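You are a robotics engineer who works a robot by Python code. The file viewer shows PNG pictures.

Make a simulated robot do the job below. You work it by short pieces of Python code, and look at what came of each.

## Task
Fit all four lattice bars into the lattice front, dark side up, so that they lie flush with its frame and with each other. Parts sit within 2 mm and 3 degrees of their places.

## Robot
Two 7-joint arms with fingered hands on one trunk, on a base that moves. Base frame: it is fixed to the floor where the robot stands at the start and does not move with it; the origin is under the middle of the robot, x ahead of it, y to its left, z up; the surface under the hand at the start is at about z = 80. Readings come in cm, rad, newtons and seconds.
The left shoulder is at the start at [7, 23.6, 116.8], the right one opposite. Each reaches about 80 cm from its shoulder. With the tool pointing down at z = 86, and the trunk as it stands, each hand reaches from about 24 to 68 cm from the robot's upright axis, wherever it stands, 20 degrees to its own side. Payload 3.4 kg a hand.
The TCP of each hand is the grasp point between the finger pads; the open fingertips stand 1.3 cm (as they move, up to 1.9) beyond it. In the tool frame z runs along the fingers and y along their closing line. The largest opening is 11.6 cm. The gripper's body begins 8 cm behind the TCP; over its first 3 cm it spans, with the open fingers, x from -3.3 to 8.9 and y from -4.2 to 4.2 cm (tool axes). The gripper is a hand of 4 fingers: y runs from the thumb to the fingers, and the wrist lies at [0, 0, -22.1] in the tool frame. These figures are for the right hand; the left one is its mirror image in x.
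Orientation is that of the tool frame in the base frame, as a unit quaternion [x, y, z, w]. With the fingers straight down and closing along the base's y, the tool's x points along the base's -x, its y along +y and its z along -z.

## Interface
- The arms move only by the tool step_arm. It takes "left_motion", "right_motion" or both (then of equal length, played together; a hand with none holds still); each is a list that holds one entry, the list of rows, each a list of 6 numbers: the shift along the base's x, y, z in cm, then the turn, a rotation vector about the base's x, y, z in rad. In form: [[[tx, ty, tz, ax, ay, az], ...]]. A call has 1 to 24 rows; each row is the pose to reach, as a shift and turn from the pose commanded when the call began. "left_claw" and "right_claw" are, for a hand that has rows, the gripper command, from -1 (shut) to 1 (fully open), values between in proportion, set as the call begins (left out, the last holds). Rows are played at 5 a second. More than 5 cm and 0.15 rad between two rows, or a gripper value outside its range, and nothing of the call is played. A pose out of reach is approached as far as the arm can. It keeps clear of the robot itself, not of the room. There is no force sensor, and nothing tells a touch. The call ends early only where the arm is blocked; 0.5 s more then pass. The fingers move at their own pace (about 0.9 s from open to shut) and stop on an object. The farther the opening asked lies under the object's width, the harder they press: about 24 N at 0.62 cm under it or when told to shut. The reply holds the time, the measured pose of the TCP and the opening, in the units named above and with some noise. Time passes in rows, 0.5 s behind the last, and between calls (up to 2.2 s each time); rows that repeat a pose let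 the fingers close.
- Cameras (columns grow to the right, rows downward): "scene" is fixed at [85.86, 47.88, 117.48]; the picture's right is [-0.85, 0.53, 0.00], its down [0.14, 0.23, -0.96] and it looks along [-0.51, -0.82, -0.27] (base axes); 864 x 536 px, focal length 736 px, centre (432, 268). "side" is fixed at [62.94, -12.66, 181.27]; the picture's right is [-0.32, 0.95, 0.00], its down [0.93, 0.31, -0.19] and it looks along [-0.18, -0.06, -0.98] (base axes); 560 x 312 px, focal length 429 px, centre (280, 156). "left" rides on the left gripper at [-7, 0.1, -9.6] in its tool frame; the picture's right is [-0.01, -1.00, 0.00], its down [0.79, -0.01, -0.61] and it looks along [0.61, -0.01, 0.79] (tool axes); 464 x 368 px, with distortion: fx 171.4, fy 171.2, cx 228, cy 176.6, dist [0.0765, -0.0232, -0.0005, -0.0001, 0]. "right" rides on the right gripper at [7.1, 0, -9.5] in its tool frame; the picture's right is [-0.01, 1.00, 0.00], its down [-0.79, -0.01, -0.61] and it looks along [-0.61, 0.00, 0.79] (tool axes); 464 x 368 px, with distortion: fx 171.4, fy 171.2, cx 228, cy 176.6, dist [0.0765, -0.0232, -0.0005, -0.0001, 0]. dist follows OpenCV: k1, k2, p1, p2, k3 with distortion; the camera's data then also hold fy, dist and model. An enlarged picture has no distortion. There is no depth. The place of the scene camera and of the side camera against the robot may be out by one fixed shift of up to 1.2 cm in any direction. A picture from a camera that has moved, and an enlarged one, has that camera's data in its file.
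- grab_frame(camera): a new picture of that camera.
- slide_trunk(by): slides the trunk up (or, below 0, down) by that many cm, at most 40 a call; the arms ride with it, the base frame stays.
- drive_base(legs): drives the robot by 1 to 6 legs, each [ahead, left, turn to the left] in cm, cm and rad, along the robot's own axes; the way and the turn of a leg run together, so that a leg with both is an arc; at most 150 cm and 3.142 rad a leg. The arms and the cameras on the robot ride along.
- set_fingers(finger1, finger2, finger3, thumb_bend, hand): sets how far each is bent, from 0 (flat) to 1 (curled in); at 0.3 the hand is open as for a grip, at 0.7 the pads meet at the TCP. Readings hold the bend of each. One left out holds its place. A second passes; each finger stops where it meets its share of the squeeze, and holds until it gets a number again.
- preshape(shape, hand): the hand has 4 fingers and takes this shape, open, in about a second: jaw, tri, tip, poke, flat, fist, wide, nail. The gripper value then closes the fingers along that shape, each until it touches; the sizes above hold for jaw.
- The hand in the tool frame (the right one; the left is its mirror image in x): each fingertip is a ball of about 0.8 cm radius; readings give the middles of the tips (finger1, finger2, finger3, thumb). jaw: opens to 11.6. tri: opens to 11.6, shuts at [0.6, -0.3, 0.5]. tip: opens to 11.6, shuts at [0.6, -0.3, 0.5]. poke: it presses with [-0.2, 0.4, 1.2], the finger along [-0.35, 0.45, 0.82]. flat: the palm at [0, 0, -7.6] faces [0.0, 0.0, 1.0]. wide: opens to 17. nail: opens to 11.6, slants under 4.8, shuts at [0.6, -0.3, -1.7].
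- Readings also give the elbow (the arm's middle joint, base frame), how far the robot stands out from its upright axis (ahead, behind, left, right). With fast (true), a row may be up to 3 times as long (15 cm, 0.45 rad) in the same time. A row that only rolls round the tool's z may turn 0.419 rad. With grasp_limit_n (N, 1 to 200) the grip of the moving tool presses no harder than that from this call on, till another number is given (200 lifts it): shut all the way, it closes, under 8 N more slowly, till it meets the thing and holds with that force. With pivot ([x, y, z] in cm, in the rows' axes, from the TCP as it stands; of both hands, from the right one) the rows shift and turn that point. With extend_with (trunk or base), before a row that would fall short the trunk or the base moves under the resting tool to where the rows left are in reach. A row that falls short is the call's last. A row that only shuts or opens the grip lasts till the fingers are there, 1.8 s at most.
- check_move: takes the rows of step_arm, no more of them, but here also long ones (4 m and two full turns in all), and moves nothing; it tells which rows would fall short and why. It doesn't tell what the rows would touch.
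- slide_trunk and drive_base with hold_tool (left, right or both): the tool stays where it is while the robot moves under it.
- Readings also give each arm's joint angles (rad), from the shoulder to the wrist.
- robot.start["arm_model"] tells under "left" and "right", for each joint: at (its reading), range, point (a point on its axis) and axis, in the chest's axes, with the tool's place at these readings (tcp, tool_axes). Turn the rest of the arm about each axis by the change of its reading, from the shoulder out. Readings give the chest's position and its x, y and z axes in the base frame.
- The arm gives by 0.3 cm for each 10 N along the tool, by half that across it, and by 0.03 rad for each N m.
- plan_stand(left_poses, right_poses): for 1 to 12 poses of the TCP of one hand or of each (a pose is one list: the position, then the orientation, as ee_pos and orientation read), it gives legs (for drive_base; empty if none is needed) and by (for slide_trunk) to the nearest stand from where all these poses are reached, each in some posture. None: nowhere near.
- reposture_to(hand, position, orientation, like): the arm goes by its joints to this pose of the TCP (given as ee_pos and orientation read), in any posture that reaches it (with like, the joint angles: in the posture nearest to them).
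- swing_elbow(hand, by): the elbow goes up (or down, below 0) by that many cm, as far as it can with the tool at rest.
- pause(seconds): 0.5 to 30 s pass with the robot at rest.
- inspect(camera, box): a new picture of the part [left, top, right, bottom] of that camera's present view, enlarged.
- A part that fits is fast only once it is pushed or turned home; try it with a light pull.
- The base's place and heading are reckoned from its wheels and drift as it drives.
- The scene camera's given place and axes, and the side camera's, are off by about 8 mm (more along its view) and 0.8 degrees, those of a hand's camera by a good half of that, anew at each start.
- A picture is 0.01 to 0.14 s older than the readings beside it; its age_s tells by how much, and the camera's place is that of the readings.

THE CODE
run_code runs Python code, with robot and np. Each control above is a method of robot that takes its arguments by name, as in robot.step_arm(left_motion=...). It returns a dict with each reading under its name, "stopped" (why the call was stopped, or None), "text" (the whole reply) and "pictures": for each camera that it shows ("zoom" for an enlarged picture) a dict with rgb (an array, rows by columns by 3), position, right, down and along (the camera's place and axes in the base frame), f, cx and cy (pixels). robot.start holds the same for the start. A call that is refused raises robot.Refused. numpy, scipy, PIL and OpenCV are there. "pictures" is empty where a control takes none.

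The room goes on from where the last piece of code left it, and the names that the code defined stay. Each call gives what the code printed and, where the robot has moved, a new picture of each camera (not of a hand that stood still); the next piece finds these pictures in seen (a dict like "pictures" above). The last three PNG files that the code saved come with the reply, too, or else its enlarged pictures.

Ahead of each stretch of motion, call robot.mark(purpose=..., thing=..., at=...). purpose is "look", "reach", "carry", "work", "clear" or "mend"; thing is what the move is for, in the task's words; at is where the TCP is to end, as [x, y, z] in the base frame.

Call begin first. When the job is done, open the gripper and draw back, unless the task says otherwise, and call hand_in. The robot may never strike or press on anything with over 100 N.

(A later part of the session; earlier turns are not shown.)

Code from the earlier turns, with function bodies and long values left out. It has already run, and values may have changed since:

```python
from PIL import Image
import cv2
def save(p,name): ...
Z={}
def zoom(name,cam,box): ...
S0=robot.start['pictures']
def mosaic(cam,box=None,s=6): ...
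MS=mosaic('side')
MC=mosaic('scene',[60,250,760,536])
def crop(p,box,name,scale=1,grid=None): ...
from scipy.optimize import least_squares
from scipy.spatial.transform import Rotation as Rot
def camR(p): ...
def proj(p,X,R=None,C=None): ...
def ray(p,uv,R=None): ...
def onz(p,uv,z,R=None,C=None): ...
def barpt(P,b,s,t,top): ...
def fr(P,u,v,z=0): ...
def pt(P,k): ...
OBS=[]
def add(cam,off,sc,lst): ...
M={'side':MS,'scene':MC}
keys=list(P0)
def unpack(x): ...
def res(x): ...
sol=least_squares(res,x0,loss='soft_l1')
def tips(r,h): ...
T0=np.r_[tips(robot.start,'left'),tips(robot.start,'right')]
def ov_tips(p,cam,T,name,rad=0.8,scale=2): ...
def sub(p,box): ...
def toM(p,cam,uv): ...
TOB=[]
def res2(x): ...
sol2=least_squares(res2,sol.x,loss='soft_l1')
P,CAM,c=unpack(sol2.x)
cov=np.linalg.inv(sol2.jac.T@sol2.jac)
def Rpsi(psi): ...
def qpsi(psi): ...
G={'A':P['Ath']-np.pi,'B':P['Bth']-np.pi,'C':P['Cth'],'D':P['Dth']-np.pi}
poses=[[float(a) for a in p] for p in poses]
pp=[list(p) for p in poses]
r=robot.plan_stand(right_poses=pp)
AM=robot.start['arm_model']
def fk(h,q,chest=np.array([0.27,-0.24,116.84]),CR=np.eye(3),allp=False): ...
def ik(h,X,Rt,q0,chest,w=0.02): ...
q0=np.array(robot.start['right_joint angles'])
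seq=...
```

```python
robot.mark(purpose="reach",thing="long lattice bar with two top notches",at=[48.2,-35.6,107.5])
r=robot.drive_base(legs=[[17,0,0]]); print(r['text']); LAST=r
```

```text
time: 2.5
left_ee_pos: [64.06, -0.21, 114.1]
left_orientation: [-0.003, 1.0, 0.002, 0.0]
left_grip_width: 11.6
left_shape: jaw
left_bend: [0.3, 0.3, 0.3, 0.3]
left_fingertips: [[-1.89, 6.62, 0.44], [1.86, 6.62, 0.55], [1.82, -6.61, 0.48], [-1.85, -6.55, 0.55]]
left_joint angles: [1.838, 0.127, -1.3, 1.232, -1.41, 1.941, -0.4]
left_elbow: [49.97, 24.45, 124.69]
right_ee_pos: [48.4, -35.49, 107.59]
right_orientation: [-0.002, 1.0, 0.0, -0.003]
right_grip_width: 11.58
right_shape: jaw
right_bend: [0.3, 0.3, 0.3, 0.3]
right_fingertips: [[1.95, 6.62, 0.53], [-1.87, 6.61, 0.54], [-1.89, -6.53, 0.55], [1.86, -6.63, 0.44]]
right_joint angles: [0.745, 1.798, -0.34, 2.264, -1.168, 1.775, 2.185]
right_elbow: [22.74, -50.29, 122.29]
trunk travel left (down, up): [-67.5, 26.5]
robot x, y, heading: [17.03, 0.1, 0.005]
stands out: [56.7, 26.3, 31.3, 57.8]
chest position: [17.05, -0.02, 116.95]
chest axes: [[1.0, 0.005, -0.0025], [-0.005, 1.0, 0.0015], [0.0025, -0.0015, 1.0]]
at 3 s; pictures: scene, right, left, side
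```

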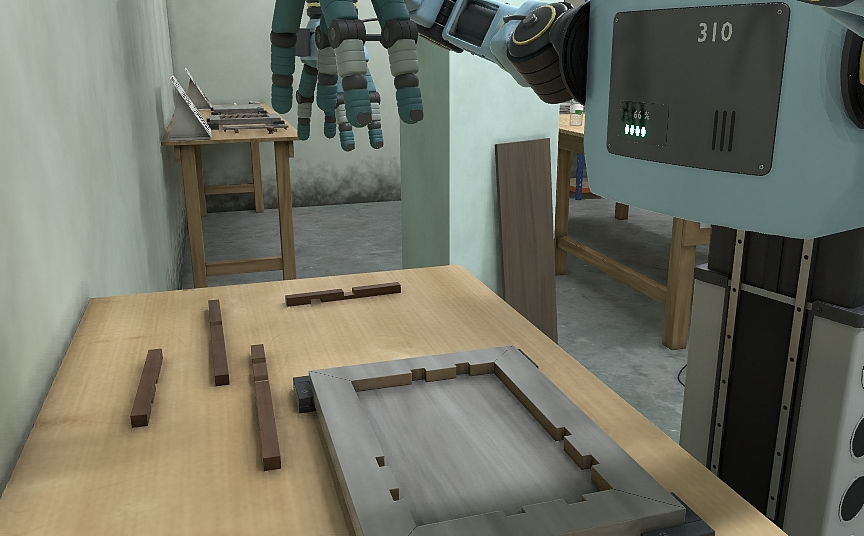

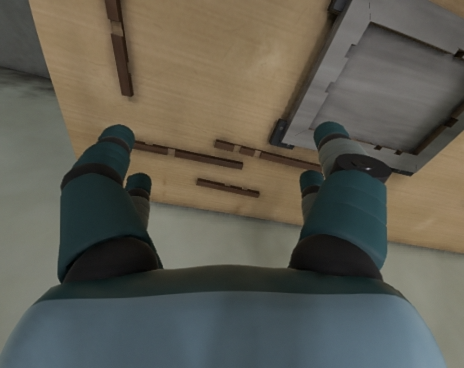

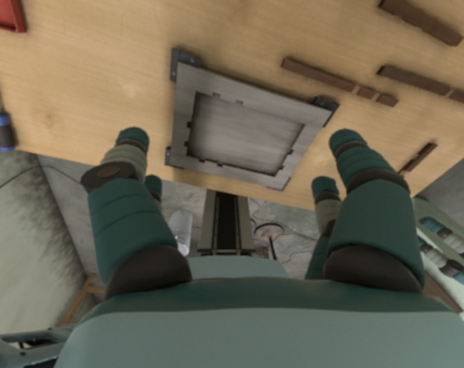

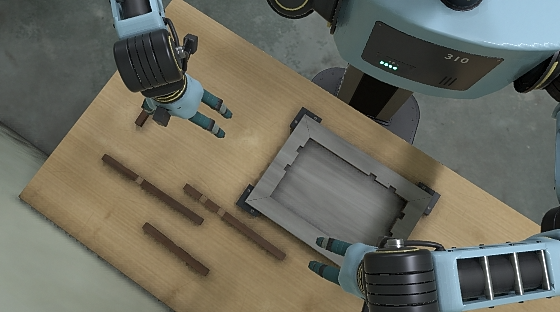

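```python
def readavg(h='right',n=8):
    Xs=[];Qs=[];T=[]
    for i in range(n):
        r=robot.grab_frame(camera=h) if False else robot.grab_frame(camera='side')
        if h+'_ee_pos' not in r: return r
        Xs.append(r[h+'_ee_pos']);Qs.append(r[h+'_orientation']);T.append(r[h+'_fingertips'])
    return np.array(Xs),np.array(Qs),np.array(T),r
o=readavg()
if isinstance(o,dict): print(o.keys(),o['text'])
else: print(o[0],o[1],o[3]['time'])
r=robot.grab_frame(camera='right'); print({k:v for k,v in r['pictures']['right'].items() if k!='rgb'})
r=robot.grab_frame(camera='right'); print({k:v for k,v in r['pictures']['right'].items() if k!='rgb'})
```

```text
dict_keys(['stopped', 'text', 'taken', 'pictures']) taken
{'position': array([ 41.37, -35.55, 116.94]), 'right': array([0.0036, 1.    , 0.002 ]), 'down': array([ 0.7968, -0.004 ,  0.6043]), 'along': array([ 6.043e-01, -5.000e-04, -7.968e-01]), 'f': 171.4, 'cx': 228.0, 'cy': 176.6, 'fy': 171.2, 'dist': array([ 0.0765, -0.0232, -0.0005, -0.0001,  0.    ]), 'model': 'radial', 'age_s': 0.048}
{'position': array([ 41.37, -35.55, 116.94]), 'right': array([0.0036, 1.    , 0.002 ]), 'down': array([ 0.7968, -0.004 ,  0.6043]), 'along': array([ 6.043e-01, -5.000e-04, -7.968e-01]), 'f': 171.4, 'cx': 228.0, 'cy': 176.6, 'fy': 171.2, 'dist': array([ 0.0765, -0.0232, -0.0005, -0.0001,  0.    ]), 'model': 'radial', 'age_s': 0.048}
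at 3 s; pictures: none, as the robot has not moved
```

```python
CMD={'right':[np.array([48.3,-35.5,107.55]),Rpsi(np.pi+0.003)],'left':[np.array([64.05,-0.3,114.05]),Rpsi(np.pi+0.003)]}
def ease(n,a=0.25):
    t=np.arange(1,n+1)/n
    v=1/(1-a)
    return np.where(t<a,v*t*t/(2*a),np.where(t>1-a,1-v*(1-t)**2/(2*a),v*(t-a/2)))
def rows_from(h,poses):
    X0,R0=CMD[h]
    return [[*map(float,X-X0),*map(float,Rot.from_matrix(R@R0.T).as_rotvec())] for X,R in poses]
def steps(rows):
    a=np.array([[0]*6]+rows); 
    d=np.linalg.norm(np.diff(a[:,:3],axis=0),axis=1).max()
    Rs=Rot.from_rotvec(a[:,3:]); e=(Rs[1:]*Rs[:-1].inv()).magnitude().max()
    return round(d,2),round(e,3)
LOG=[]
def play(right=None,left=None,claw=None,show=True,**kw):
    global LAST
    args=dict(kw)
    if right is not None: args['right_motion']=[rows_from('right',right)]
    if left is not None: args['left_motion']=[rows_from('left',left)]
    if claw is not None: args['right_claw']=claw
    r=robot.step_arm(**args)
    if right is not None: CMD['right']=[right[-1][0].copy(),right[-1][1].copy()]
    if left is not None: CMD['left']=[left[-1][0].copy(),left[-1][1].copy()]
    LAST=r; LOG.append((r,[a.copy() for a in CMD['right']]))
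    if show:
        X=np.array(r['right_ee_pos']); R=Rot.from_quat(r['right_orientation']).as_matrix()
        print('t',r['time'],'stopped',r['stopped'],'pos',X,'err',(X-CMD['right'][0]).round(2),Rot.from_matrix(R@CMD['right'][1].T).as_rotvec().round(4),'w',r['right_grip_width'])
        print(' tips',r['right_fingertips'],'q',r['right_joint angles'],'elbow',r['right_elbow'],'chest',r['chest position'])
        print(' ',[l for l in r['text'].split('\n') if ':' not in l or l.split(':')[0] not in r])
    return r
def bez(pts,t):
    pts=[np.array(p,float) for p in pts]
    while len(pts)>1: pts=[a+(b-a)*t for a,b in zip(pts[:-1],pts[1:])]
    return pts[0]
def claw_for(o): return 2*o/11.6-1
n=14
psA=P['Ath']-np.pi
XA=np.array([P['Ax'],P['Ay'],85.3])
e=ease(n)
pr=[(bez([CMD['right'][0],XA+[0,0,9],XA],t),Rpsi(-np.pi+(psA+np.pi)*t)) for t in e]
XL=np.array([48,36,108.])
pl=[(bez([CMD['left'][0],[60,22,113],XL],t),Rpsi(np.pi+0.003+0.6*t)) for t in e]
print(steps(rows_from('right',pr)),steps(rows_from('left',pl)))
print(robot.check_move(right_motion=[rows_from('right',pr)],left_motion=[rows_from('left',pl)])['text'])
```

```text
(np.float64(3.67), np.float64(0.122)) (np.float64(4.03), np.float64(0.057))
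every row is in reach
left fingertips at the last pose, as now bent (base frame): [[45.7, 42.6, 107.5], [42.5, 40.5, 107.5], [50.1, 29.6, 107.5], [53.2, 31.8, 107.5]]
right fingertips at the last pose, as now bent (base frame): [[56.5, -24.4, 84.8], [57.6, -20.8, 84.8], [70.3, -24.5, 84.8], [69.2, -28.1, 84.8]]
at 3 s; pictures: scene, side
```

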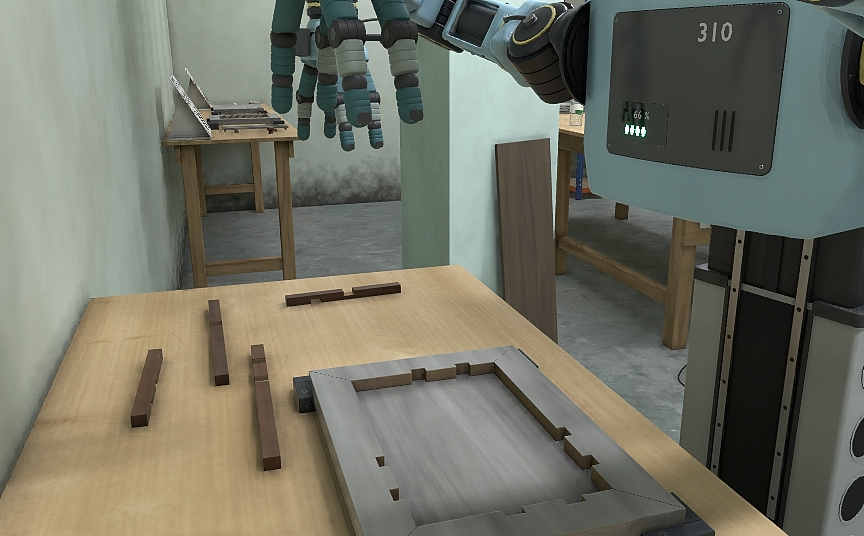

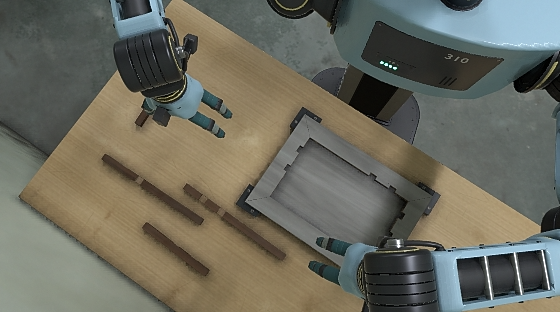

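```python
MS2=mosaic('side',[235,100,445,300])
HV=[]
def handviews(boxes):
    return [robot.inspect(camera='right',box=b)['pictures']['zoom'] for b in boxes]
HV.append((LAST,handviews([[90,0,210,100],[250,60,370,160],[120,120,280,240],[300,0,440,110]])))
robot.mark(purpose="reach",thing="long lattice bar with two top notches",at=[float(P['Ax']),float(P['Ay']),81.9])
r=play(right=pr,left=pl,claw=claw_for(2.8))
```

```text
t 6.8 stopped None pos [ 63.42 -24.45  85.29] err [-0.04  0.06 -0.01] [-0.0036  0.0048  0.0009] w 2.69
 tips [[1.92, 2.21, 0.53], [-1.88, 2.2, 0.57], [-1.91, -2.16, 0.51], [1.85, -2.09, 0.53]] q [0.908, 0.916, -1.042, 1.803, -1.951, 1.639, 1.058] elbow [39.87, -43.57, 106.65] chest [17.05, 0.17, 117.03]
  []
at 7 s; pictures: scene, right, left, side, 106_zoom.png, 107_zoom.png, 108_zoom.png
```

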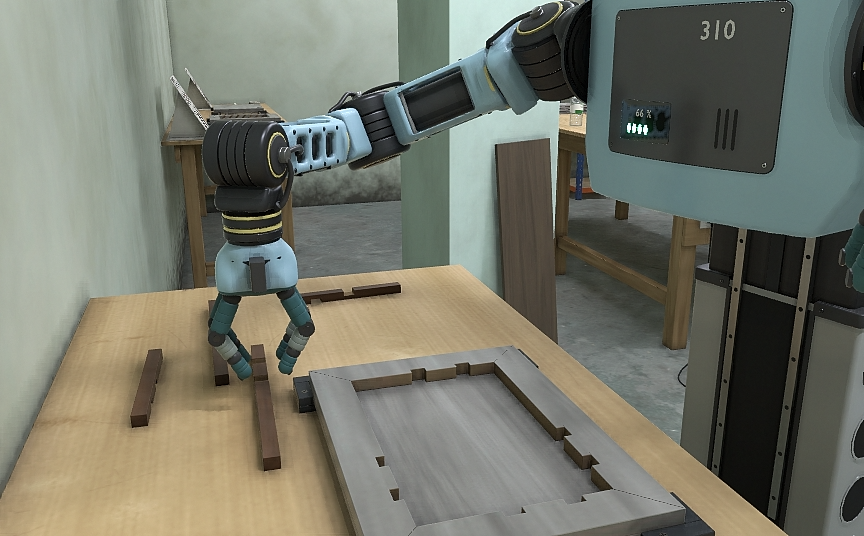

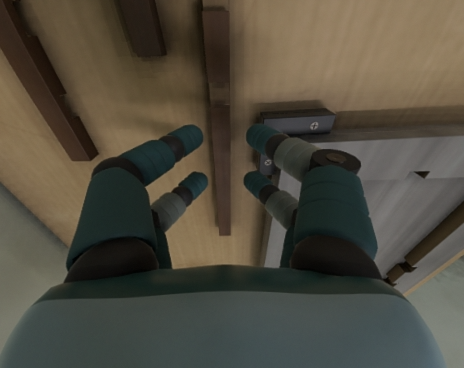

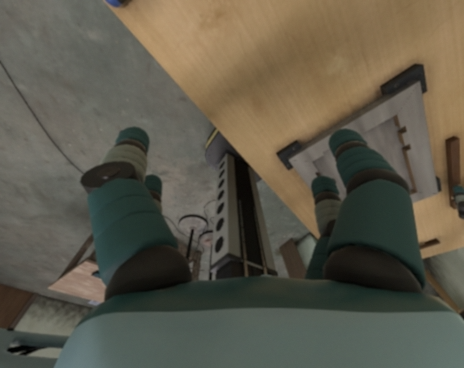

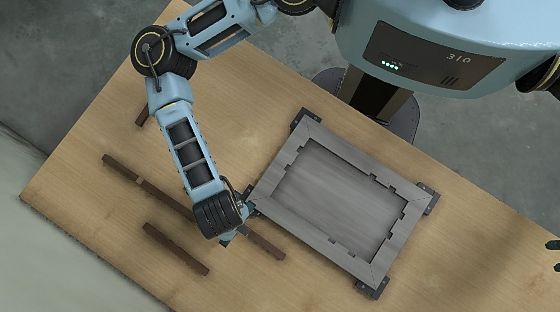

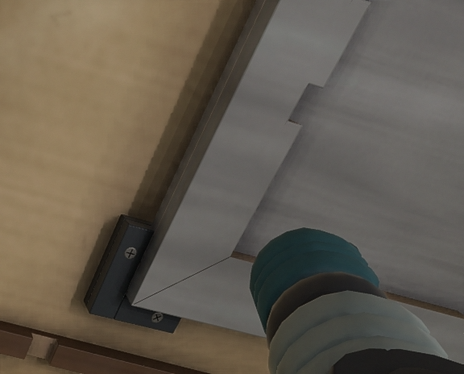

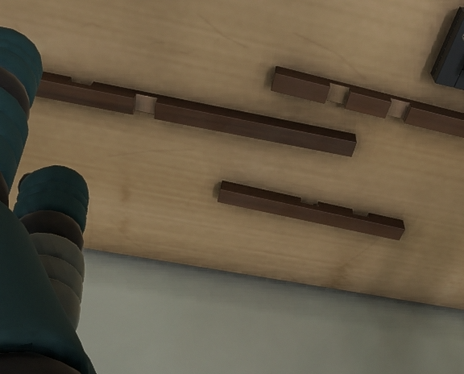

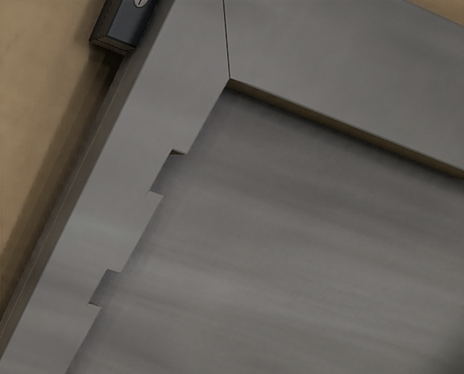

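```python
T1=tips(LAST,'right'); print(T1.round(2))
zoom('g1','scene',[195,315,339,404]); ov_tips(Z['g1'],'scene',T1,'o1.png',scale=1.5)
hv=handviews([[160,100,290,205],[170,0,290,96],[180,170,280,250],[250,90,350,170],[60,30,200,170],[370,150,464,290]])
HV.append((LAST,hv))
def tile(ims,name,cols=3):
    h=max(i.shape[0] for i in ims); w=max(i.shape[1] for i in ims)
    rows=(len(ims)+cols-1)//cols; out=np.zeros((rows*h,cols*w,3),np.uint8)
    for k,i in enumerate(ims): out[(k//cols)*h:(k//cols)*h+i.shape[0],(k%cols)*w:(k%cols)*w+i.shape[1]]=i
    Image.fromarray(out).save(name)
tile([p['rgb'] for p in hv],'hv.png')
print([(p['f'],p['cx'],p['cy']) for p in hv])
```

```text
[[ 60.76 -25.68  84.78]
 [ 61.83 -22.03  84.72]
 [ 66.03 -23.22  84.76]
 [ 64.91 -26.81  84.76]]
g1 {'f': 4417.9, 'cx': 1422.0, 'cy': -281.0, 'rgb': (536, 864, 3)}
o1.png [515.4 240. ] 43.0
o1.png [531.8 324.6] 44.9
o1.png [279.6 352.1] 45.6
o1.png [277.6 268.7] 43.6
[(616.2, 242.4, 271.6), (678.0, 224.2, 674.6), (800.6, 222.9, 32.6), (814.2, -100.2, 403.8), (476.6, 491.8, 391.1), (480.2, -200.2, 71.4)]
at 7 s; pictures: g1.png, o1.png, hv.png
```

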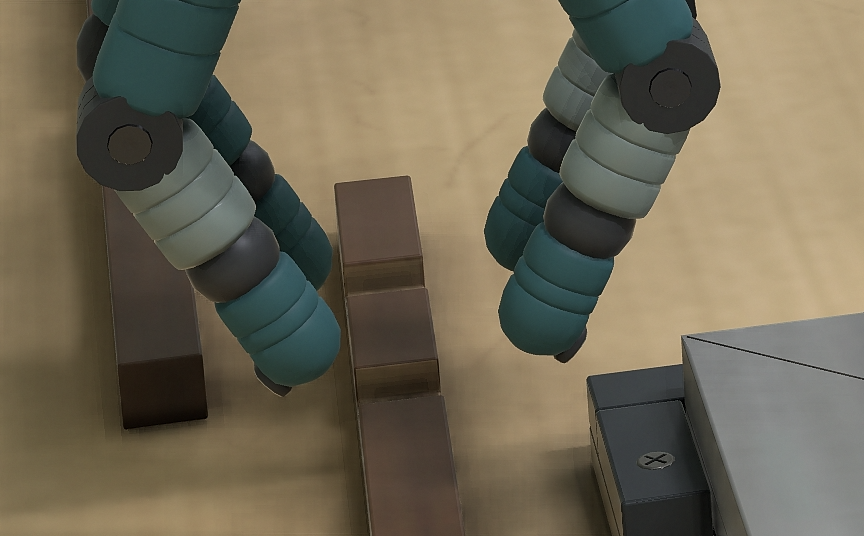

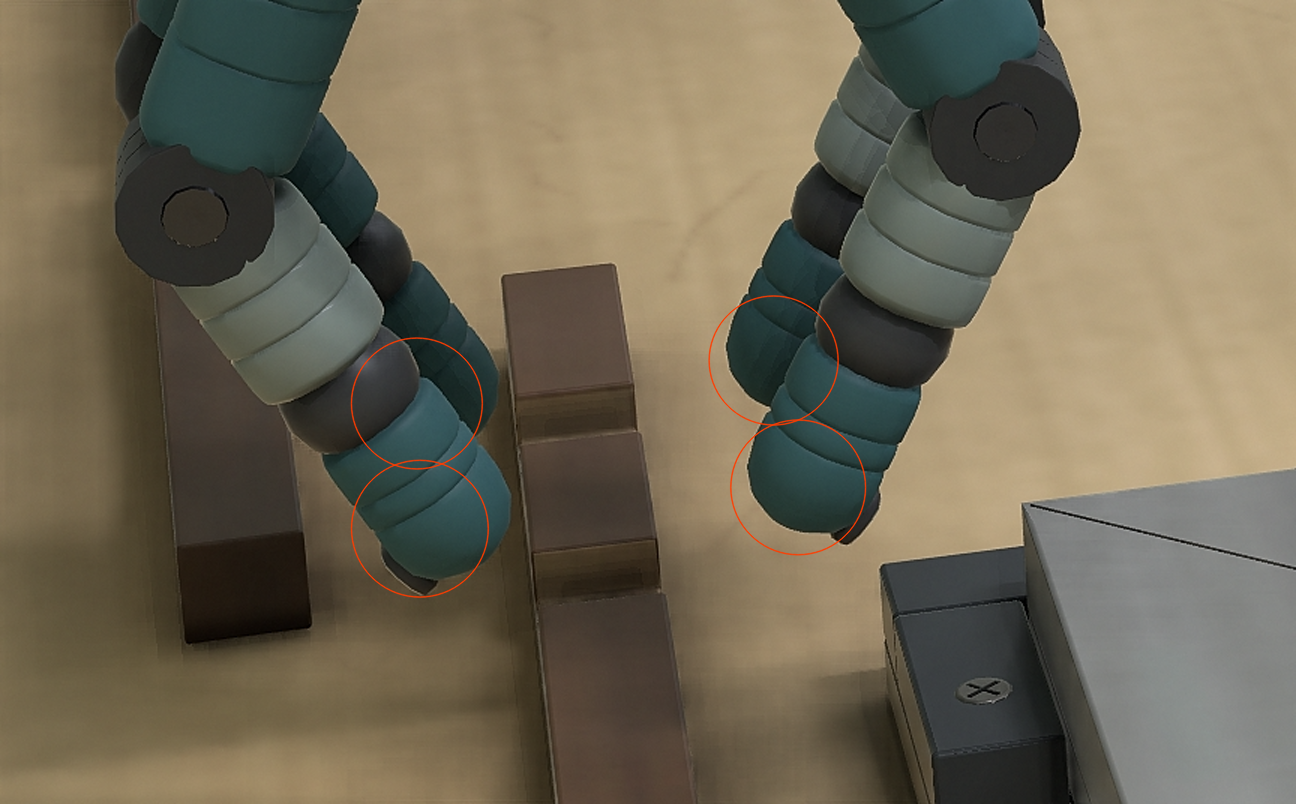

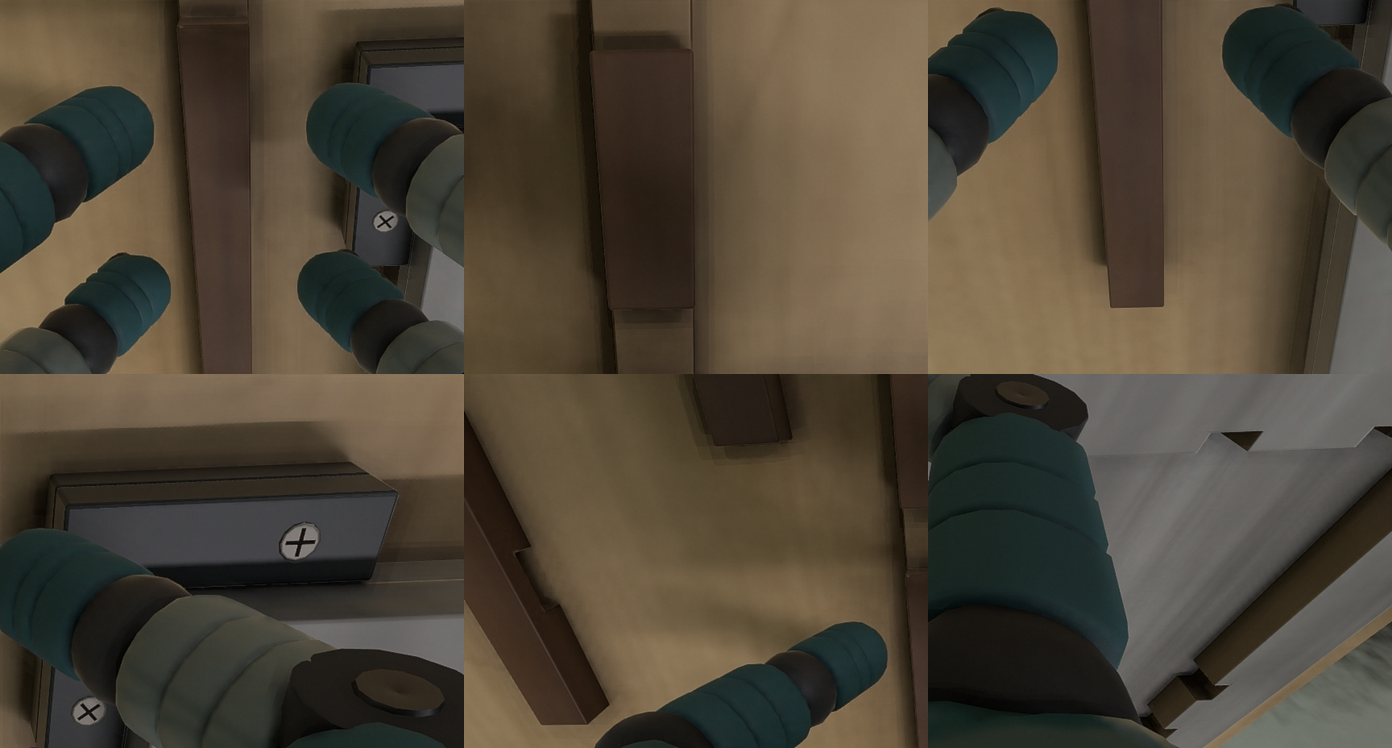

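```python
print([np.abs(camR(p)-camR(hv[0])).max() for p in hv])
HO=[(0,('A',(2,1),-1,1),(178,27)),(0,('A',(2,1),1,1),(248,24)),
(1,('A',(1,1),-1,1),(127,51)),(1,('A',(1,1),1,1),(228,49)),(1,('A',(2,-1),-1,1),(145,308)),(1,('A',(2,-1),1,1),(229,307)),
(2,('A',1,-1,1),(182,307)),(2,('A',1,1,1),(236,306)),
(4,('B',1,-1,1),(248,72)),(4,('B',1,1,1),(315,68)),(4,('B',1,1,0),(327,64)),(4,('D',1,-1,1),(77,350)),(4,('D',1,1,1),(123,350)),(4,('D',1,1,0),(144,330)),(4,('D',(2,-1),1,0),(66,175)),(4,('D',(2,1),1,0),(96,230)),
(5,('P',-1,2,-1,1,0),(335,57)),(5,('P',-1,2,1,0,0),(268,78)),(5,('P',-1,2,-1,0,0),(321,76))]
def rh(x):
    R=Rot.from_rotvec(x[3:]).as_matrix()@camR(hv[0]); C=hv[0]['position']+x[:3]
    return np.concatenate([proj(hv[i],pt(P,k),R,C)[0]-(np.array(uv)+.5) for i,k,uv in HO])
s=least_squares(rh,np.zeros(6),loss='soft_l1'); print(s.x.round(4)); print(rh(s.x).reshape(-1,2).round(1).tolist())
Rh=Rot.from_rotvec(s.x[3:]).as_matrix()@camR(hv[0]); Ch=hv[0]['position']+s.x[:3]
CAM['hand']=(Rh,Ch)
def sphere_outline(p,X,R,C,rad=0.8,n=60):
    d=X-C; L=np.linalg.norm(d); d=d/L
    a=np.cross(d,[0.3,0.2,1]); a/=np.linalg.norm(a); b=np.cross(d,a)
    t=np.linspace(0,2*np.pi,n); rr=rad*L/np.sqrt(L*L-rad*rad)
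    return proj(p,X+rr*(np.outer(np.cos(t),a)+np.outer(np.sin(t),b)),R,C)
def draw(p,polys,scale=1.5,col=(255,60,0)):
    im=cv2.resize(p['rgb'],None,fx=scale,fy=scale,interpolation=cv2.INTER_CUBIC)
    for q in polys:
        if np.abs(q).max()<2e4: cv2.polylines(im,[np.round((q*scale-0.5)*16).astype(np.int32)],False,col,1,cv2.LINE_AA,4)
    return im
Image.fromarray(draw(hv[0],[sphere_outline(hv[0],X,Rh,Ch) for X in T1],3)).save('o1.png')
```

```text
[np.float64(0.0), np.float64(0.0), np.float64(0.0), np.float64(0.0), np.float64(0.0), np.float64(0.0)]
[-0.1099  0.5616  0.4791  0.0013  0.0177 -0.0067]
[[-1.0, -0.4], [0.3, 1.1], [-1.3, 0.2], [-0.2, 0.4], [0.0, -0.2], [1.0, -0.9], [0.7, -0.0], [-0.3, -0.4], [1.8, -1.4], [-1.4, -1.5], [0.8, -0.4], [-0.4, 1.2], [0.1, 0.7], [1.3, 0.9], [0.6, -1.9], [-0.4, 1.3], [0.3, -0.5], [0.2, 1.2], [-1.8, 1.1]]
at 7 s; pictures: o1.png
```

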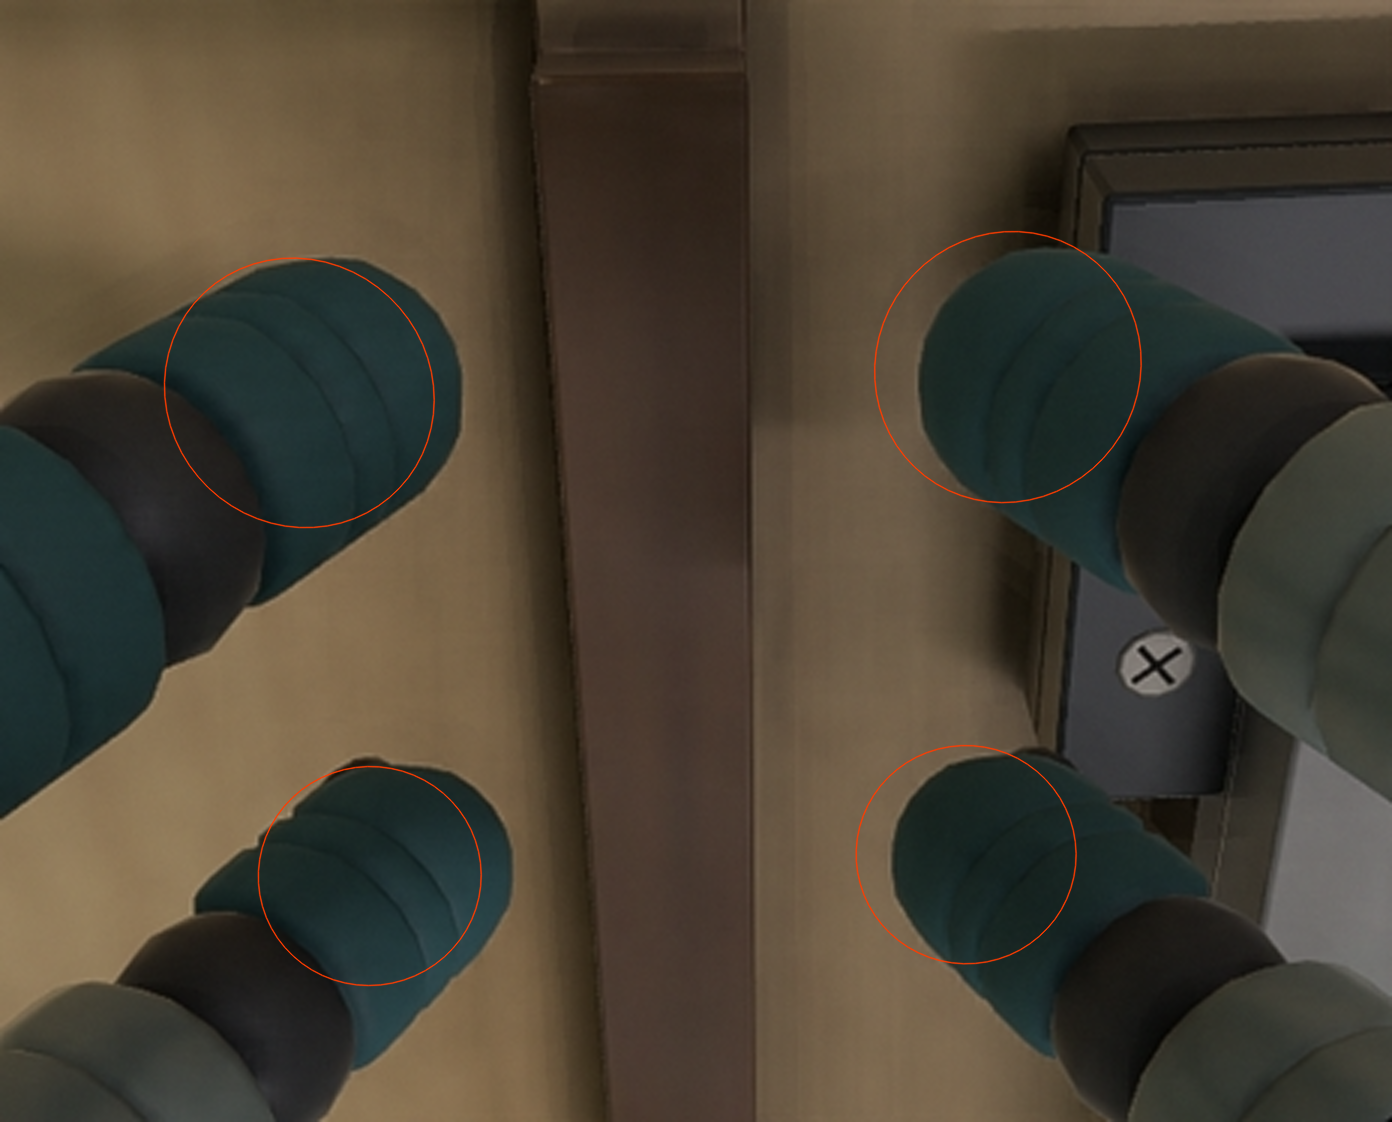

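```python
SP=[(hv[0],'hand',3,{3:[(340,258),(400,275),(447,330),(461,390),(450,445),(420,488)],0:[(1060,249),(1000,260),(940,315),(919,380),(930,440),(965,490)],2:[(430,766),(480,785),(507,830),(512,870),(495,920)],1:[(985,756),(935,775),(900,820),(892,860),(905,905)]}),
(Z['g1'],'scene',1.5,{2:[(505,470),(511,505),(497,545),(465,572),(435,579)],1:[(752,440),(748,470),(760,503),(790,526),(825,533)],3:[(490,355),(498,385),(490,420)],0:[(730,315),(727,350),(738,382),(765,404)]})]
def rt(x):
    c0=T1.mean(0); T=(T1-c0)@Rot.from_rotvec(x[3:6]).as_matrix().T+c0+x[:3]; out=[]
    for p,cam,sc,d in SP:
        R,C=CAM[cam]
        for i,l in d.items():
            for uv in l:
                dr=ray(p,(np.array(uv)+.5)/sc,R); out.append(np.linalg.norm(np.cross(T[i]-C,dr))-x[6])
    return np.r_[np.array(out)/0.02,x[3:6]/0.005,(x[6]-0.8)/0.05]
s=least_squares(rt,np.r_[np.zeros(6),0.8]); print(s.x.round(4),np.abs(s.fun).mean()*0.02)
dA=np.array([np.cos(P['Ath']),np.sin(P['Ath']),0]); nA=np.array([-dA[1],dA[0],0])
c1=T1.mean(0)+s.x[:3]; print('tips centre model',c1,'along',(c1-[P['Ax'],P['Ay'],0])@dA,'across',(c1-[P['Ax'],P['Ay'],0])@nA,'above table',c1[2]-P['zt'])
Rm=Rot.from_quat(LAST['right_orientation']).as_matrix(); Xm=np.array(LAST['right_ee_pos'])
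print('cam in tool',Rm.T@(Ch-(Xm+s.x[:3])))
```

```text
[-2.485e-01 -3.000e-04  1.787e-01  4.000e-04  1.530e-02 -3.000e-04
  7.902e-01] 0.030463527920400066
tips centre model [ 63.13192445 -24.4362022   84.93383986] along -0.021216055659817466 across 0.3308754853329765 above table 4.851502530246194
cam in tool [ 6.51521655  0.18182294 -9.86860759]
at 7 s; pictures: none, as the robot has not moved
```

```python
X0,R0=CMD['right']
Xg=X0-0.33*nA+[0,0,-3.87]
path=[(bez([X0,[Xg[0],Xg[1],X0[2]-1.5],Xg],t),R0) for t in ease(5,0.35)]
r=play(right=path)
zoom('g2','scene',[195,345,339,434]);
```

```text
t 8.5 stopped None pos [ 63.79 -24.61  81.47] err [ 0.02 -0.01  0.04] [-0.0036  0.0048  0.0009] w 2.68
 tips [[1.96, 2.08, 0.48], [-1.88, 2.2, 0.57], [-1.91, -2.16, 0.51], [1.85, -2.09, 0.53]] q [0.859, 0.89, -1.077, 1.733, -2.005, 1.555, 1.026] elbow [39.46, -43.14, 105.38] chest [17.08, 0.18, 117.03]
  []
g2 {'f': 4417.9, 'cx': 1422.0, 'cy': -461.0, 'rgb': (536, 864, 3)}
at 8 s; pictures: scene, right, side, g2.png
```

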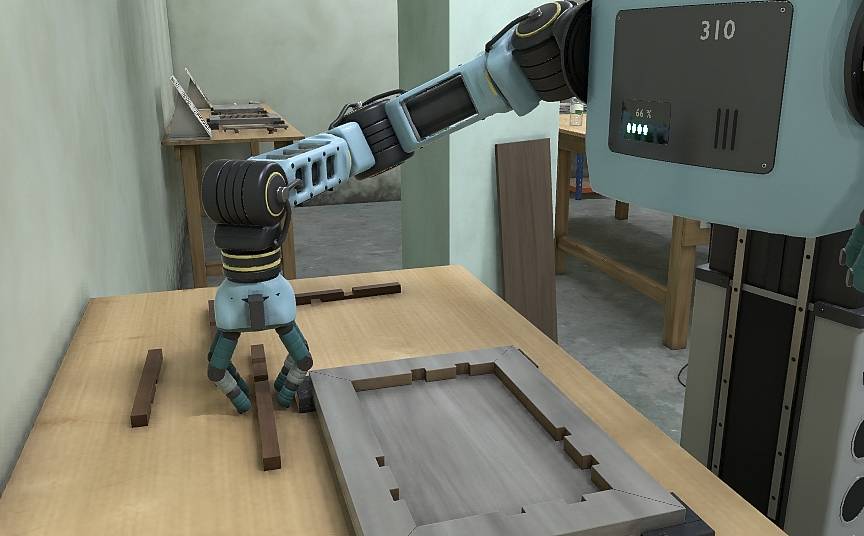

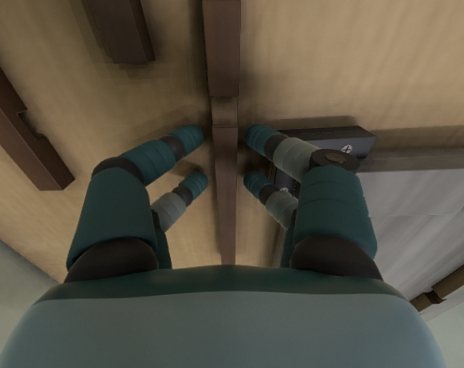

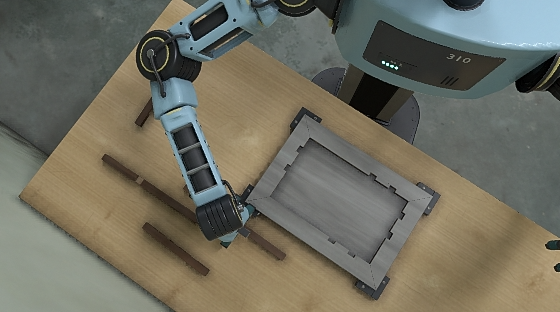

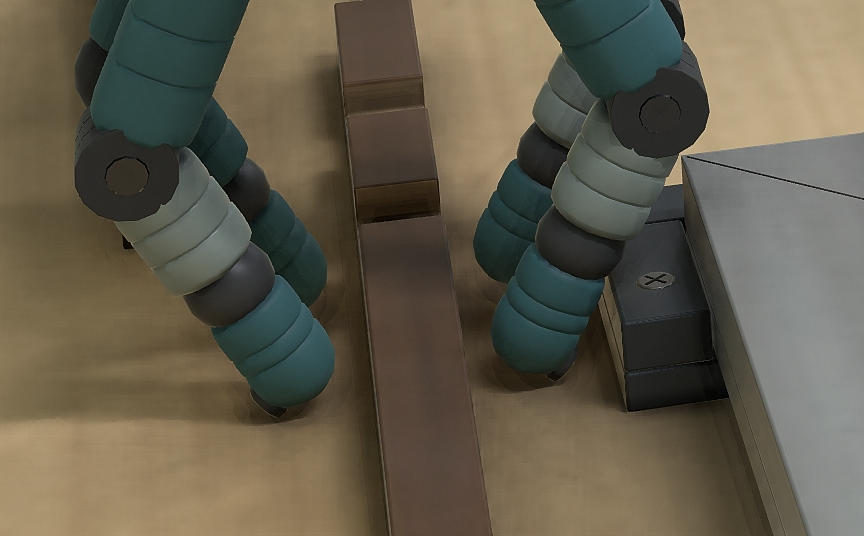

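```python
r=play(right=[tuple(CMD['right'])],claw=-1)
zoom('g3','scene',[195,345,339,434]);
hv=handviews([[160,100,290,205],[170,0,290,96],[180,190,280,270]]); HV.append((LAST,hv)); tile([p['rgb'] for p in hv],'hv.png')
```

```text
t 9.6 stopped None pos [ 63.73 -24.57  81.39] err [-0.04  0.03 -0.04] [-0.0036  0.0048  0.0009] w 1.26
 tips [[1.94, 1.44, 0.4], [-1.89, 1.33, 0.48], [-1.93, -1.2, 0.43], [1.88, -1.17, 0.45]] q [0.857, 0.892, -1.077, 1.735, -2.005, 1.553, 1.028] elbow [39.46, -43.14, 105.38] chest [17.07, 0.16, 117.03]
  []
g3 {'f': 4417.9, 'cx': 1422.0, 'cy': -461.0, 'rgb': (536, 864, 3)}
at 10 s; pictures: scene, right, side, g3.png, hv.png
```

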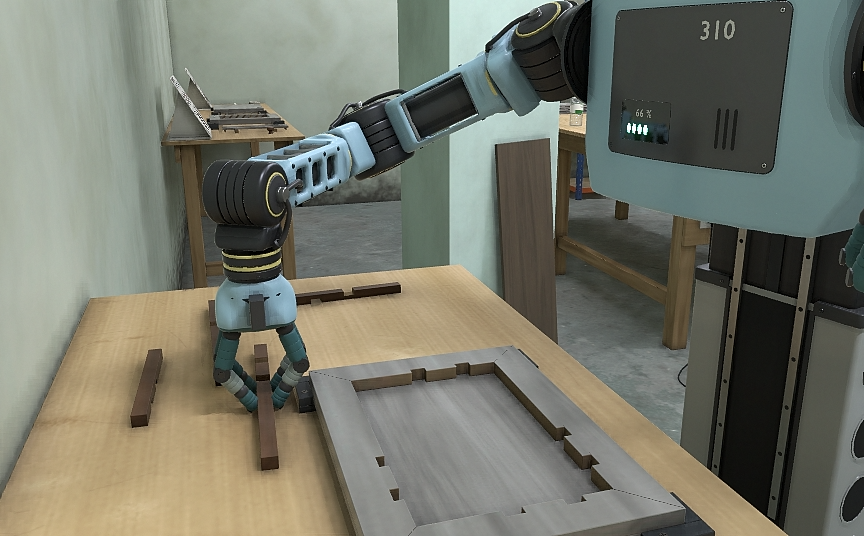

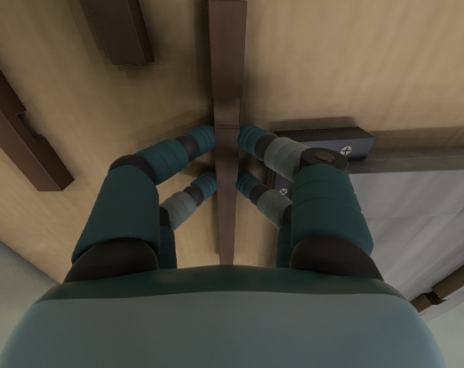

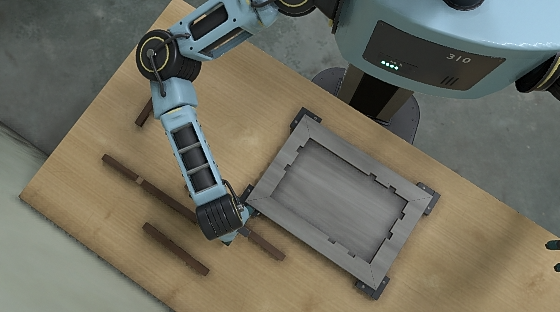

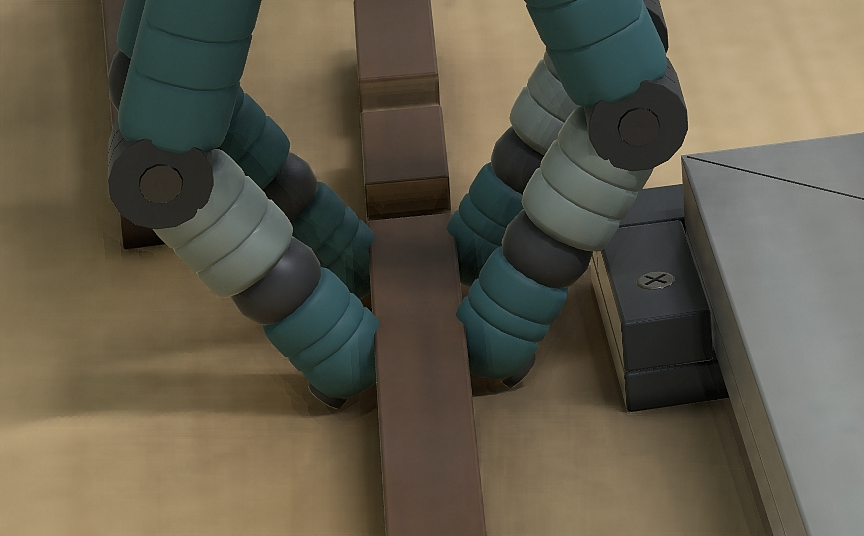

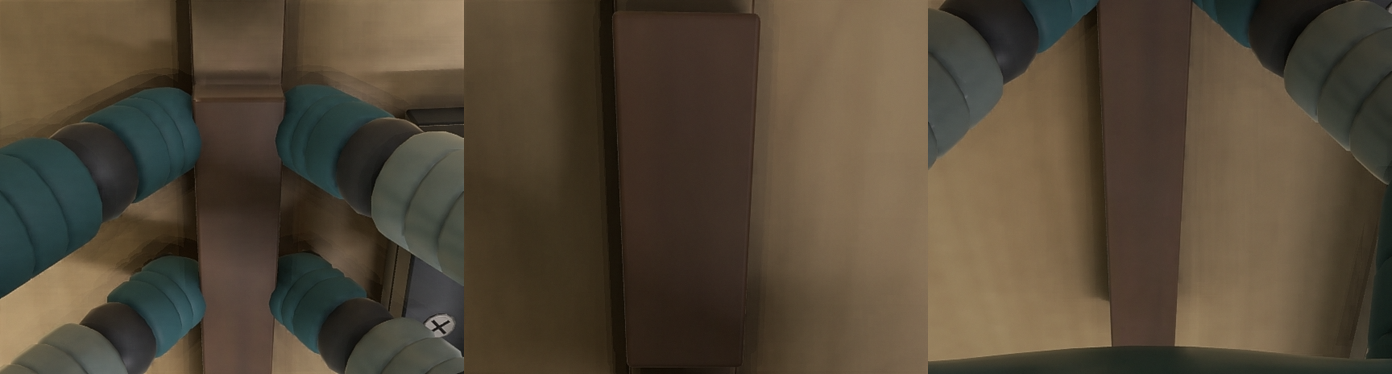

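```python
from scipy.ndimage import map_coordinates, gaussian_filter1d
def profiles(p,uv,nrm,rng,step=0.5,tw=2):
    # colour along normals, averaged along the edge; uv in pixel-edge coordinates
    ts=np.arange(-rng,rng+1e-6,step); tg=np.c_[-nrm[:,1],nrm[:,0]]
    im=p['rgb']; acc=0
    for o in range(-tw,tw+1):
        q=uv[:,None,:]+nrm[:,None,:]*ts[None,:,None]+tg[:,None,:]*o-0.5
        acc=acc+np.stack([cv2.remap(np.ascontiguousarray(im[...,k]).astype(np.float32) if 'f32' not in p else p['f32'][k],q[...,0].astype(np.float32),q[...,1].astype(np.float32),cv2.INTER_LINEAR) for k in range(3)],-1)
    return ts,acc/(2*tw+1)
def prep(p):
    if 'f32' not in p: p['f32']=[np.ascontiguousarray(p['rgb'][...,k]).astype(np.float32) for k in range(3)]
    return p
def find_edges(p,uv,nrm,rng,kind):
    prep(p); pad=6
    ts,pr=profiles(p,uv,nrm,rng+pad)
    H,W=p['rgb'].shape[:2]
    g=gaussian_filter1d(pr,1.6,axis=1,order=1); gm=np.linalg.norm(g,axis=2)
    out=np.full(len(uv),np.nan)
    for i in range(len(uv)):
        if not(rng+pad<uv[i,0]<W-rng-pad and rng+pad<uv[i,1]<H-rng-pad): continue
        if pr[i].sum(1).min()<3: continue
        best=0
        for j in range(2*pad,len(ts)-2*pad):
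            if gm[i,j]>=gm[i,j-1] and gm[i,j]>gm[i,j+1] and gm[i,j]>2.0:
                a=pr[i,j-10:j-4].mean(0)+1; b=pr[i,j+5:j+11].mean(0)+1
                ra,rb=a[0]/a[1],b[0]/b[1]
                if kind=='bar': ok=ra>1.22 and 0.9<rb<ra-0.08 and b[1]>1.25*a[1]
                else: ok=0.9<ra<1.09 and a[1]>70 and rb>1.12 # grey inside, wood outside
                sc=gm[i,j]/(1+(ts[j]/rng)**2)
                if ok and sc>best:
                    best=sc; d=0.5*(gm[i,j-1]-gm[i,j+1])/(gm[i,j-1]-2*gm[i,j]+gm[i,j+1]); out[i]=ts[j]+0.5*d
    return out
NOT={'A':[(P['A1'],1),(P['A2'],1)],'B':[(P['B1'],-1),(P['B2'],1)],'C':[(P['C1'],1),(P['C2'],-1)],'D':[(P['D1'],-1),(P['D2'],-1)]}
DIM=dict(Ll=P['Ll'],Ls=P['Ls'],w=P['w'],h=1.37,r=0.04)
def bar_samples(b,X,R,C,D=DIM,top_only=False):
    # silhouette samples: (signs of the edge, axis, coordinate)
    L=D['Ll'] if b in 'AB' else D['Ls']; hs=np.array([L,D['w'],D['h']])/2
    c=R.T@(C-X); out=[]
    for ax in range(3):
        o=[k for k in range(3) if k!=ax]
        for s1 in(-1,1):
            for s2 in(-1,1):
                v1=s1*c[o[0]]>hs[o[0]]; v2=s2*c[o[1]]>hs[o[1]]
                if v1==v2: continue
                sg=np.zeros(3); sg[o[0]]=s1; sg[o[1]]=s2
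                if top_only and sg[2]!=1: continue
                for t in np.arange(-hs[ax]+0.2,hs[ax]-0.19,0.25 if ax==0 else 0.1):
                    if ax==0 and any(abs(t-s)<1.3 and sg[2]==tb for s,tb in NOT[b]): continue
                    out.append((*sg,ax,t))
    return np.array(out)
def bar_uv(b,S,X,R,p,cam,D=DIM):
    L=D['Ll'] if b in 'AB' else D['Ls']; hs=np.array([L,D['w'],D['h']])/2-D['r']
    E=np.eye(3)[S[:,3].astype(int)]
    Y=X+(S[:,:3]*hs+E*S[:,4:5])@R.T
    uv=proj(p,Y,*cam); t=proj(p,Y+0.01*E@R.T,*cam)-uv; t/=np.linalg.norm(t,axis=1)[:,None]
    n=np.c_[-t[:,1],t[:,0]]
    inn=proj(p,Y-0.01*S[:,:3]@R.T,*cam)-uv; n*=-np.sign((inn*n).sum(1))[:,None]
    dep=(Y-cam[1])@cam[0][:,2]
    return uv+n*(D['r']*p['f']/dep)[:,None],n
def frame_segs(P):
    # top edges with the grey face on the inside: (a, b, inward direction) in u,v
    Uo,Vo,Ui,Vi,pd,hw=P['Uo'],P['Vo'],P['Ui'],P['Vi'],P['pd'],P['pw']/2; S=[]
    for s in(-1,1):
        S.append(((s*Uo,-Vo),(s*Uo,Vo),(-s,0))); S.append(((-Uo,s*Vo),(Uo,s*Vo),(0,-s)))
        e=[-Vi,P['p1']-hw,P['p1']+hw,P['p2']-hw,P['p2']+hw,Vi]
        for k in range(5): u=s*(Ui+pd*(k%2)); S.append(((u,e[k]),(u,e[k+1]),(s,0)))
        for k in range(1,5): S.append(((s*Ui,e[k]),(s*(Ui+pd),e[k]),(0,-1 if k%2 else 1)))
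        e=[-Ui,P['q1']-hw,P['q1']+hw,P['q2']-hw,P['q2']+hw,Ui]
        for k in range(5): v=s*(Vi+pd*(k%2)); S.append(((e[k],v),(e[k+1],v),(0,s)))
        for k in range(1,5): S.append(((e[k],s*Vi),(e[k],s*(Vi+pd)),(-1 if k%2 else 1,0)))
    return np.array(S,float)
def frv(P,uv,z=0):
    th=P['fth']; u,v=uv[:,0],uv[:,1]
    return np.c_[P['fx']+u*np.cos(th)+v*np.sin(th),P['fy']+u*np.sin(th)-v*np.cos(th),P['fz']+z+0*u]
FS=frame_segs(P)
Pk={k:P[k] for k in P}
def draw_frame(p,cam,P,scale=1):
    S=frame_segs(P)
    return [proj(p,frv(P,s[:2]),*cam) for s in S]
def barpose0(b,P,D=DIM): return np.array([P[b+'x'],P[b+'y'],P['zt']+D['h']/2]),Rot.from_rotvec([0,0,P[b+'th']]).as_matrix()
# residuals of the frame's edges in the mosaics
for nm,p,cam in[('side',MS2,CAM['side']),('scene',MC,CAM['scene'])]:
    print(nm)
    for k,s in enumerate(FS):
        L=np.linalg.norm(s[1]-s[0]); t=np.arange(0.2,L-0.19,0.1)/L
        q=s[0]+np.outer(t,s[1]-s[0]); uv=proj(p,frv(P,q),*cam)
        tg=uv[-1]-uv[0]; tg/=np.linalg.norm(tg); n=np.tile([-tg[1],tg[0]],(len(uv),1))
        inn=proj(p,frv(P,q+0.01*s[2]),*cam)-uv; sc=(inn*n).sum(1); n*=-np.sign(sc)[:,None]
        e=find_edges(p,uv,n,5,'frame'); ok=~np.isnan(e)
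        if ok.sum()>2: print(k,s[:2].round(1).tolist(),ok.sum(),len(ok),'px %.2f sd %.2f  mm %.2f'%(np.median(e[ok]),e[ok].std(),np.median(e[ok]/np.abs(sc[ok])*0.1)))
```

```text
side
0 [[-17.2, -12.2], [-17.2, 12.2]] 162 241 px 1.25 sd 0.14  mm 0.48
1 [[-17.2, -12.2], [17.2, -12.2]] 257 341 px 0.77 sd 0.69  mm 0.30
7 [[-13.2, -5.4], [-14.1, -5.4]] 5 5 px -0.63 sd 0.02  mm -0.25
9 [[-13.2, -0.2], [-14.1, -0.2]] 5 5 px -0.65 sd 0.00  mm -0.25
11 [[-13.2, -8.3], [2.7, -8.3]] 156 156 px -0.81 sd 0.06  mm -0.32
12 [[2.7, -9.1], [4.4, -9.1]] 13 13 px -0.57 sd 0.04  mm -0.22
13 [[4.4, -8.3], [7.9, -8.3]] 32 32 px -0.78 sd 0.05  mm -0.30
14 [[7.9, -9.1], [9.6, -9.1]] 13 13 px -0.40 sd 0.06  mm -0.16
15 [[9.6, -8.3], [13.2, -8.3]] 15 33 px -0.41 sd 0.17  mm -0.16
17 [[4.4, -8.3], [4.4, -9.1]] 5 5 px 0.19 sd 0.03  mm 0.07
19 [[9.6, -8.3], [9.6, -9.1]] 5 5 px -0.09 sd 0.03  mm -0.03
20 [[17.2, -12.2], [17.2, 12.2]] 67 241 px 0.99 sd 0.21  mm 0.35
21 [[-17.2, 12.2], [17.2, 12.2]] 210 341 px 1.49 sd 0.32  mm 0.55
22 [[13.2, -8.3], [13.2, -5.4]] 18 25 px -0.44 sd 0.03  mm -0.16
23 [[14.1, -5.4], [14.1, -3.7]] 4 13 px -0.21 sd 0.02  mm -0.08
24 [[13.2, -3.7], [13.2, -0.2]] 23 32 px -0.27 sd 0.05  mm -0.10
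25 [[14.1, -0.2], [14.1, 1.4]] 8 13 px -0.05 sd 0.06  mm -0.02
29 [[13.2, -0.2], [14.1, -0.2]] 5 5 px 0.08 sd 0.01  mm 0.03
scene
0 [[-17.2, -12.2], [-17.2, 12.2]] 94 241 px -0.11 sd 0.22  mm -0.05
1 [[-17.2, -12.2], [17.2, -12.2]] 263 341 px 0.13 sd 0.40  mm 0.03
2 [[-13.2, -8.3], [-13.2, -5.4]] 25 25 px -0.48 sd 0.18  mm -0.21
3 [[-14.1, -5.4], [-14.1, -3.7]] 13 13 px -0.22 sd 0.14  mm -0.10
4 [[-13.2, -3.7], [-13.2, -0.2]] 32 32 px -0.63 sd 0.20  mm -0.27
5 [[-14.1, -0.2], [-14.1, 1.4]] 13 13 px -0.38 sd 0.38  mm -0.16
6 [[-13.2, 1.4], [-13.2, 8.3]] 63 65 px -1.19 sd 0.48  mm -0.50
7 [[-13.2, -5.4], [-14.1, -5.4]] 5 5 px 0.52 sd 0.04  mm 0.12
8 [[-13.2, -3.7], [-14.1, -3.7]] 5 5 px 0.31 sd 0.01  mm 0.07
9 [[-13.2, -0.2], [-14.1, -0.2]] 5 5 px 0.36 sd 0.06  mm 0.08
10 [[-13.2, 1.4], [-14.1, 1.4]] 5 5 px 0.57 sd 0.03  mm 0.12
11 [[-13.2, -8.3], [2.7, -8.3]] 156 156 px 0.31 sd 0.14  mm 0.07
12 [[2.7, -9.1], [4.4, -9.1]] 13 13 px 0.80 sd 0.18  mm 0.16
13 [[4.4, -8.3], [7.9, -8.3]] 32 32 px 0.46 sd 0.51  mm 0.09
14 [[7.9, -9.1], [9.6, -9.1]] 13 13 px 0.92 sd 0.07  mm 0.18
15 [[9.6, -8.3], [13.2, -8.3]] 33 33 px 0.66 sd 0.11  mm 0.12
16 [[2.7, -8.3], [2.7, -9.1]] 5 5 px 0.00 sd 0.08  mm 0.00
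17 [[4.4, -8.3], [4.4, -9.1]] 5 5 px 0.79 sd 0.02  mm 0.22
18 [[7.9, -8.3], [7.9, -9.1]] 5 5 px 0.11 sd 0.22  mm 0.03
19 [[9.6, -8.3], [9.6, -9.1]] 5 5 px 0.77 sd 0.04  mm 0.18
21 [[-17.2, 12.2], [17.2, 12.2]] 5 341 px 3.54 sd 0.88  mm 0.66
22 [[13.2, -8.3], [13.2, -5.4]] 11 25 px 0.52 sd 0.77  mm 0.11
23 [[14.1, -5.4], [14.1, -3.7]] 3 13 px 0.83 sd 0.03  mm 0.17
27 [[13.2, -5.4], [14.1, -5.4]] 5 5 px 1.12 sd 0.06  mm 0.18
29 [[13.2, -0.2], [14.1, -0.2]] 5 5 px 1.14 sd 0.04  mm 0.17
31 [[-13.2, 8.3], [2.7, 8.3]] 27 156 px 0.00 sd 0.04  mm 0.00
32 [[2.7, 9.1], [4.4, 9.1]] 13 13 px -0.14 sd 0.04  mm -0.02
34 [[7.9, 9.1], [9.6, 9.1]] 13 13 px -0.35 sd 0.03  mm -0.05
36 [[2.7, 8.3], [2.7, 9.1]] 5 5 px -0.16 sd 0.09  mm -0.04
37 [[4.4, 8.3], [4.4, 9.1]] 3 5 px 0.99 sd 0.01  mm 0.26
38 [[7.9, 8.3], [7.9, 9.1]] 5 5 px -0.15 sd 0.11  mm -0.03
at 10 s; pictures: none, as the robot has not moved
```

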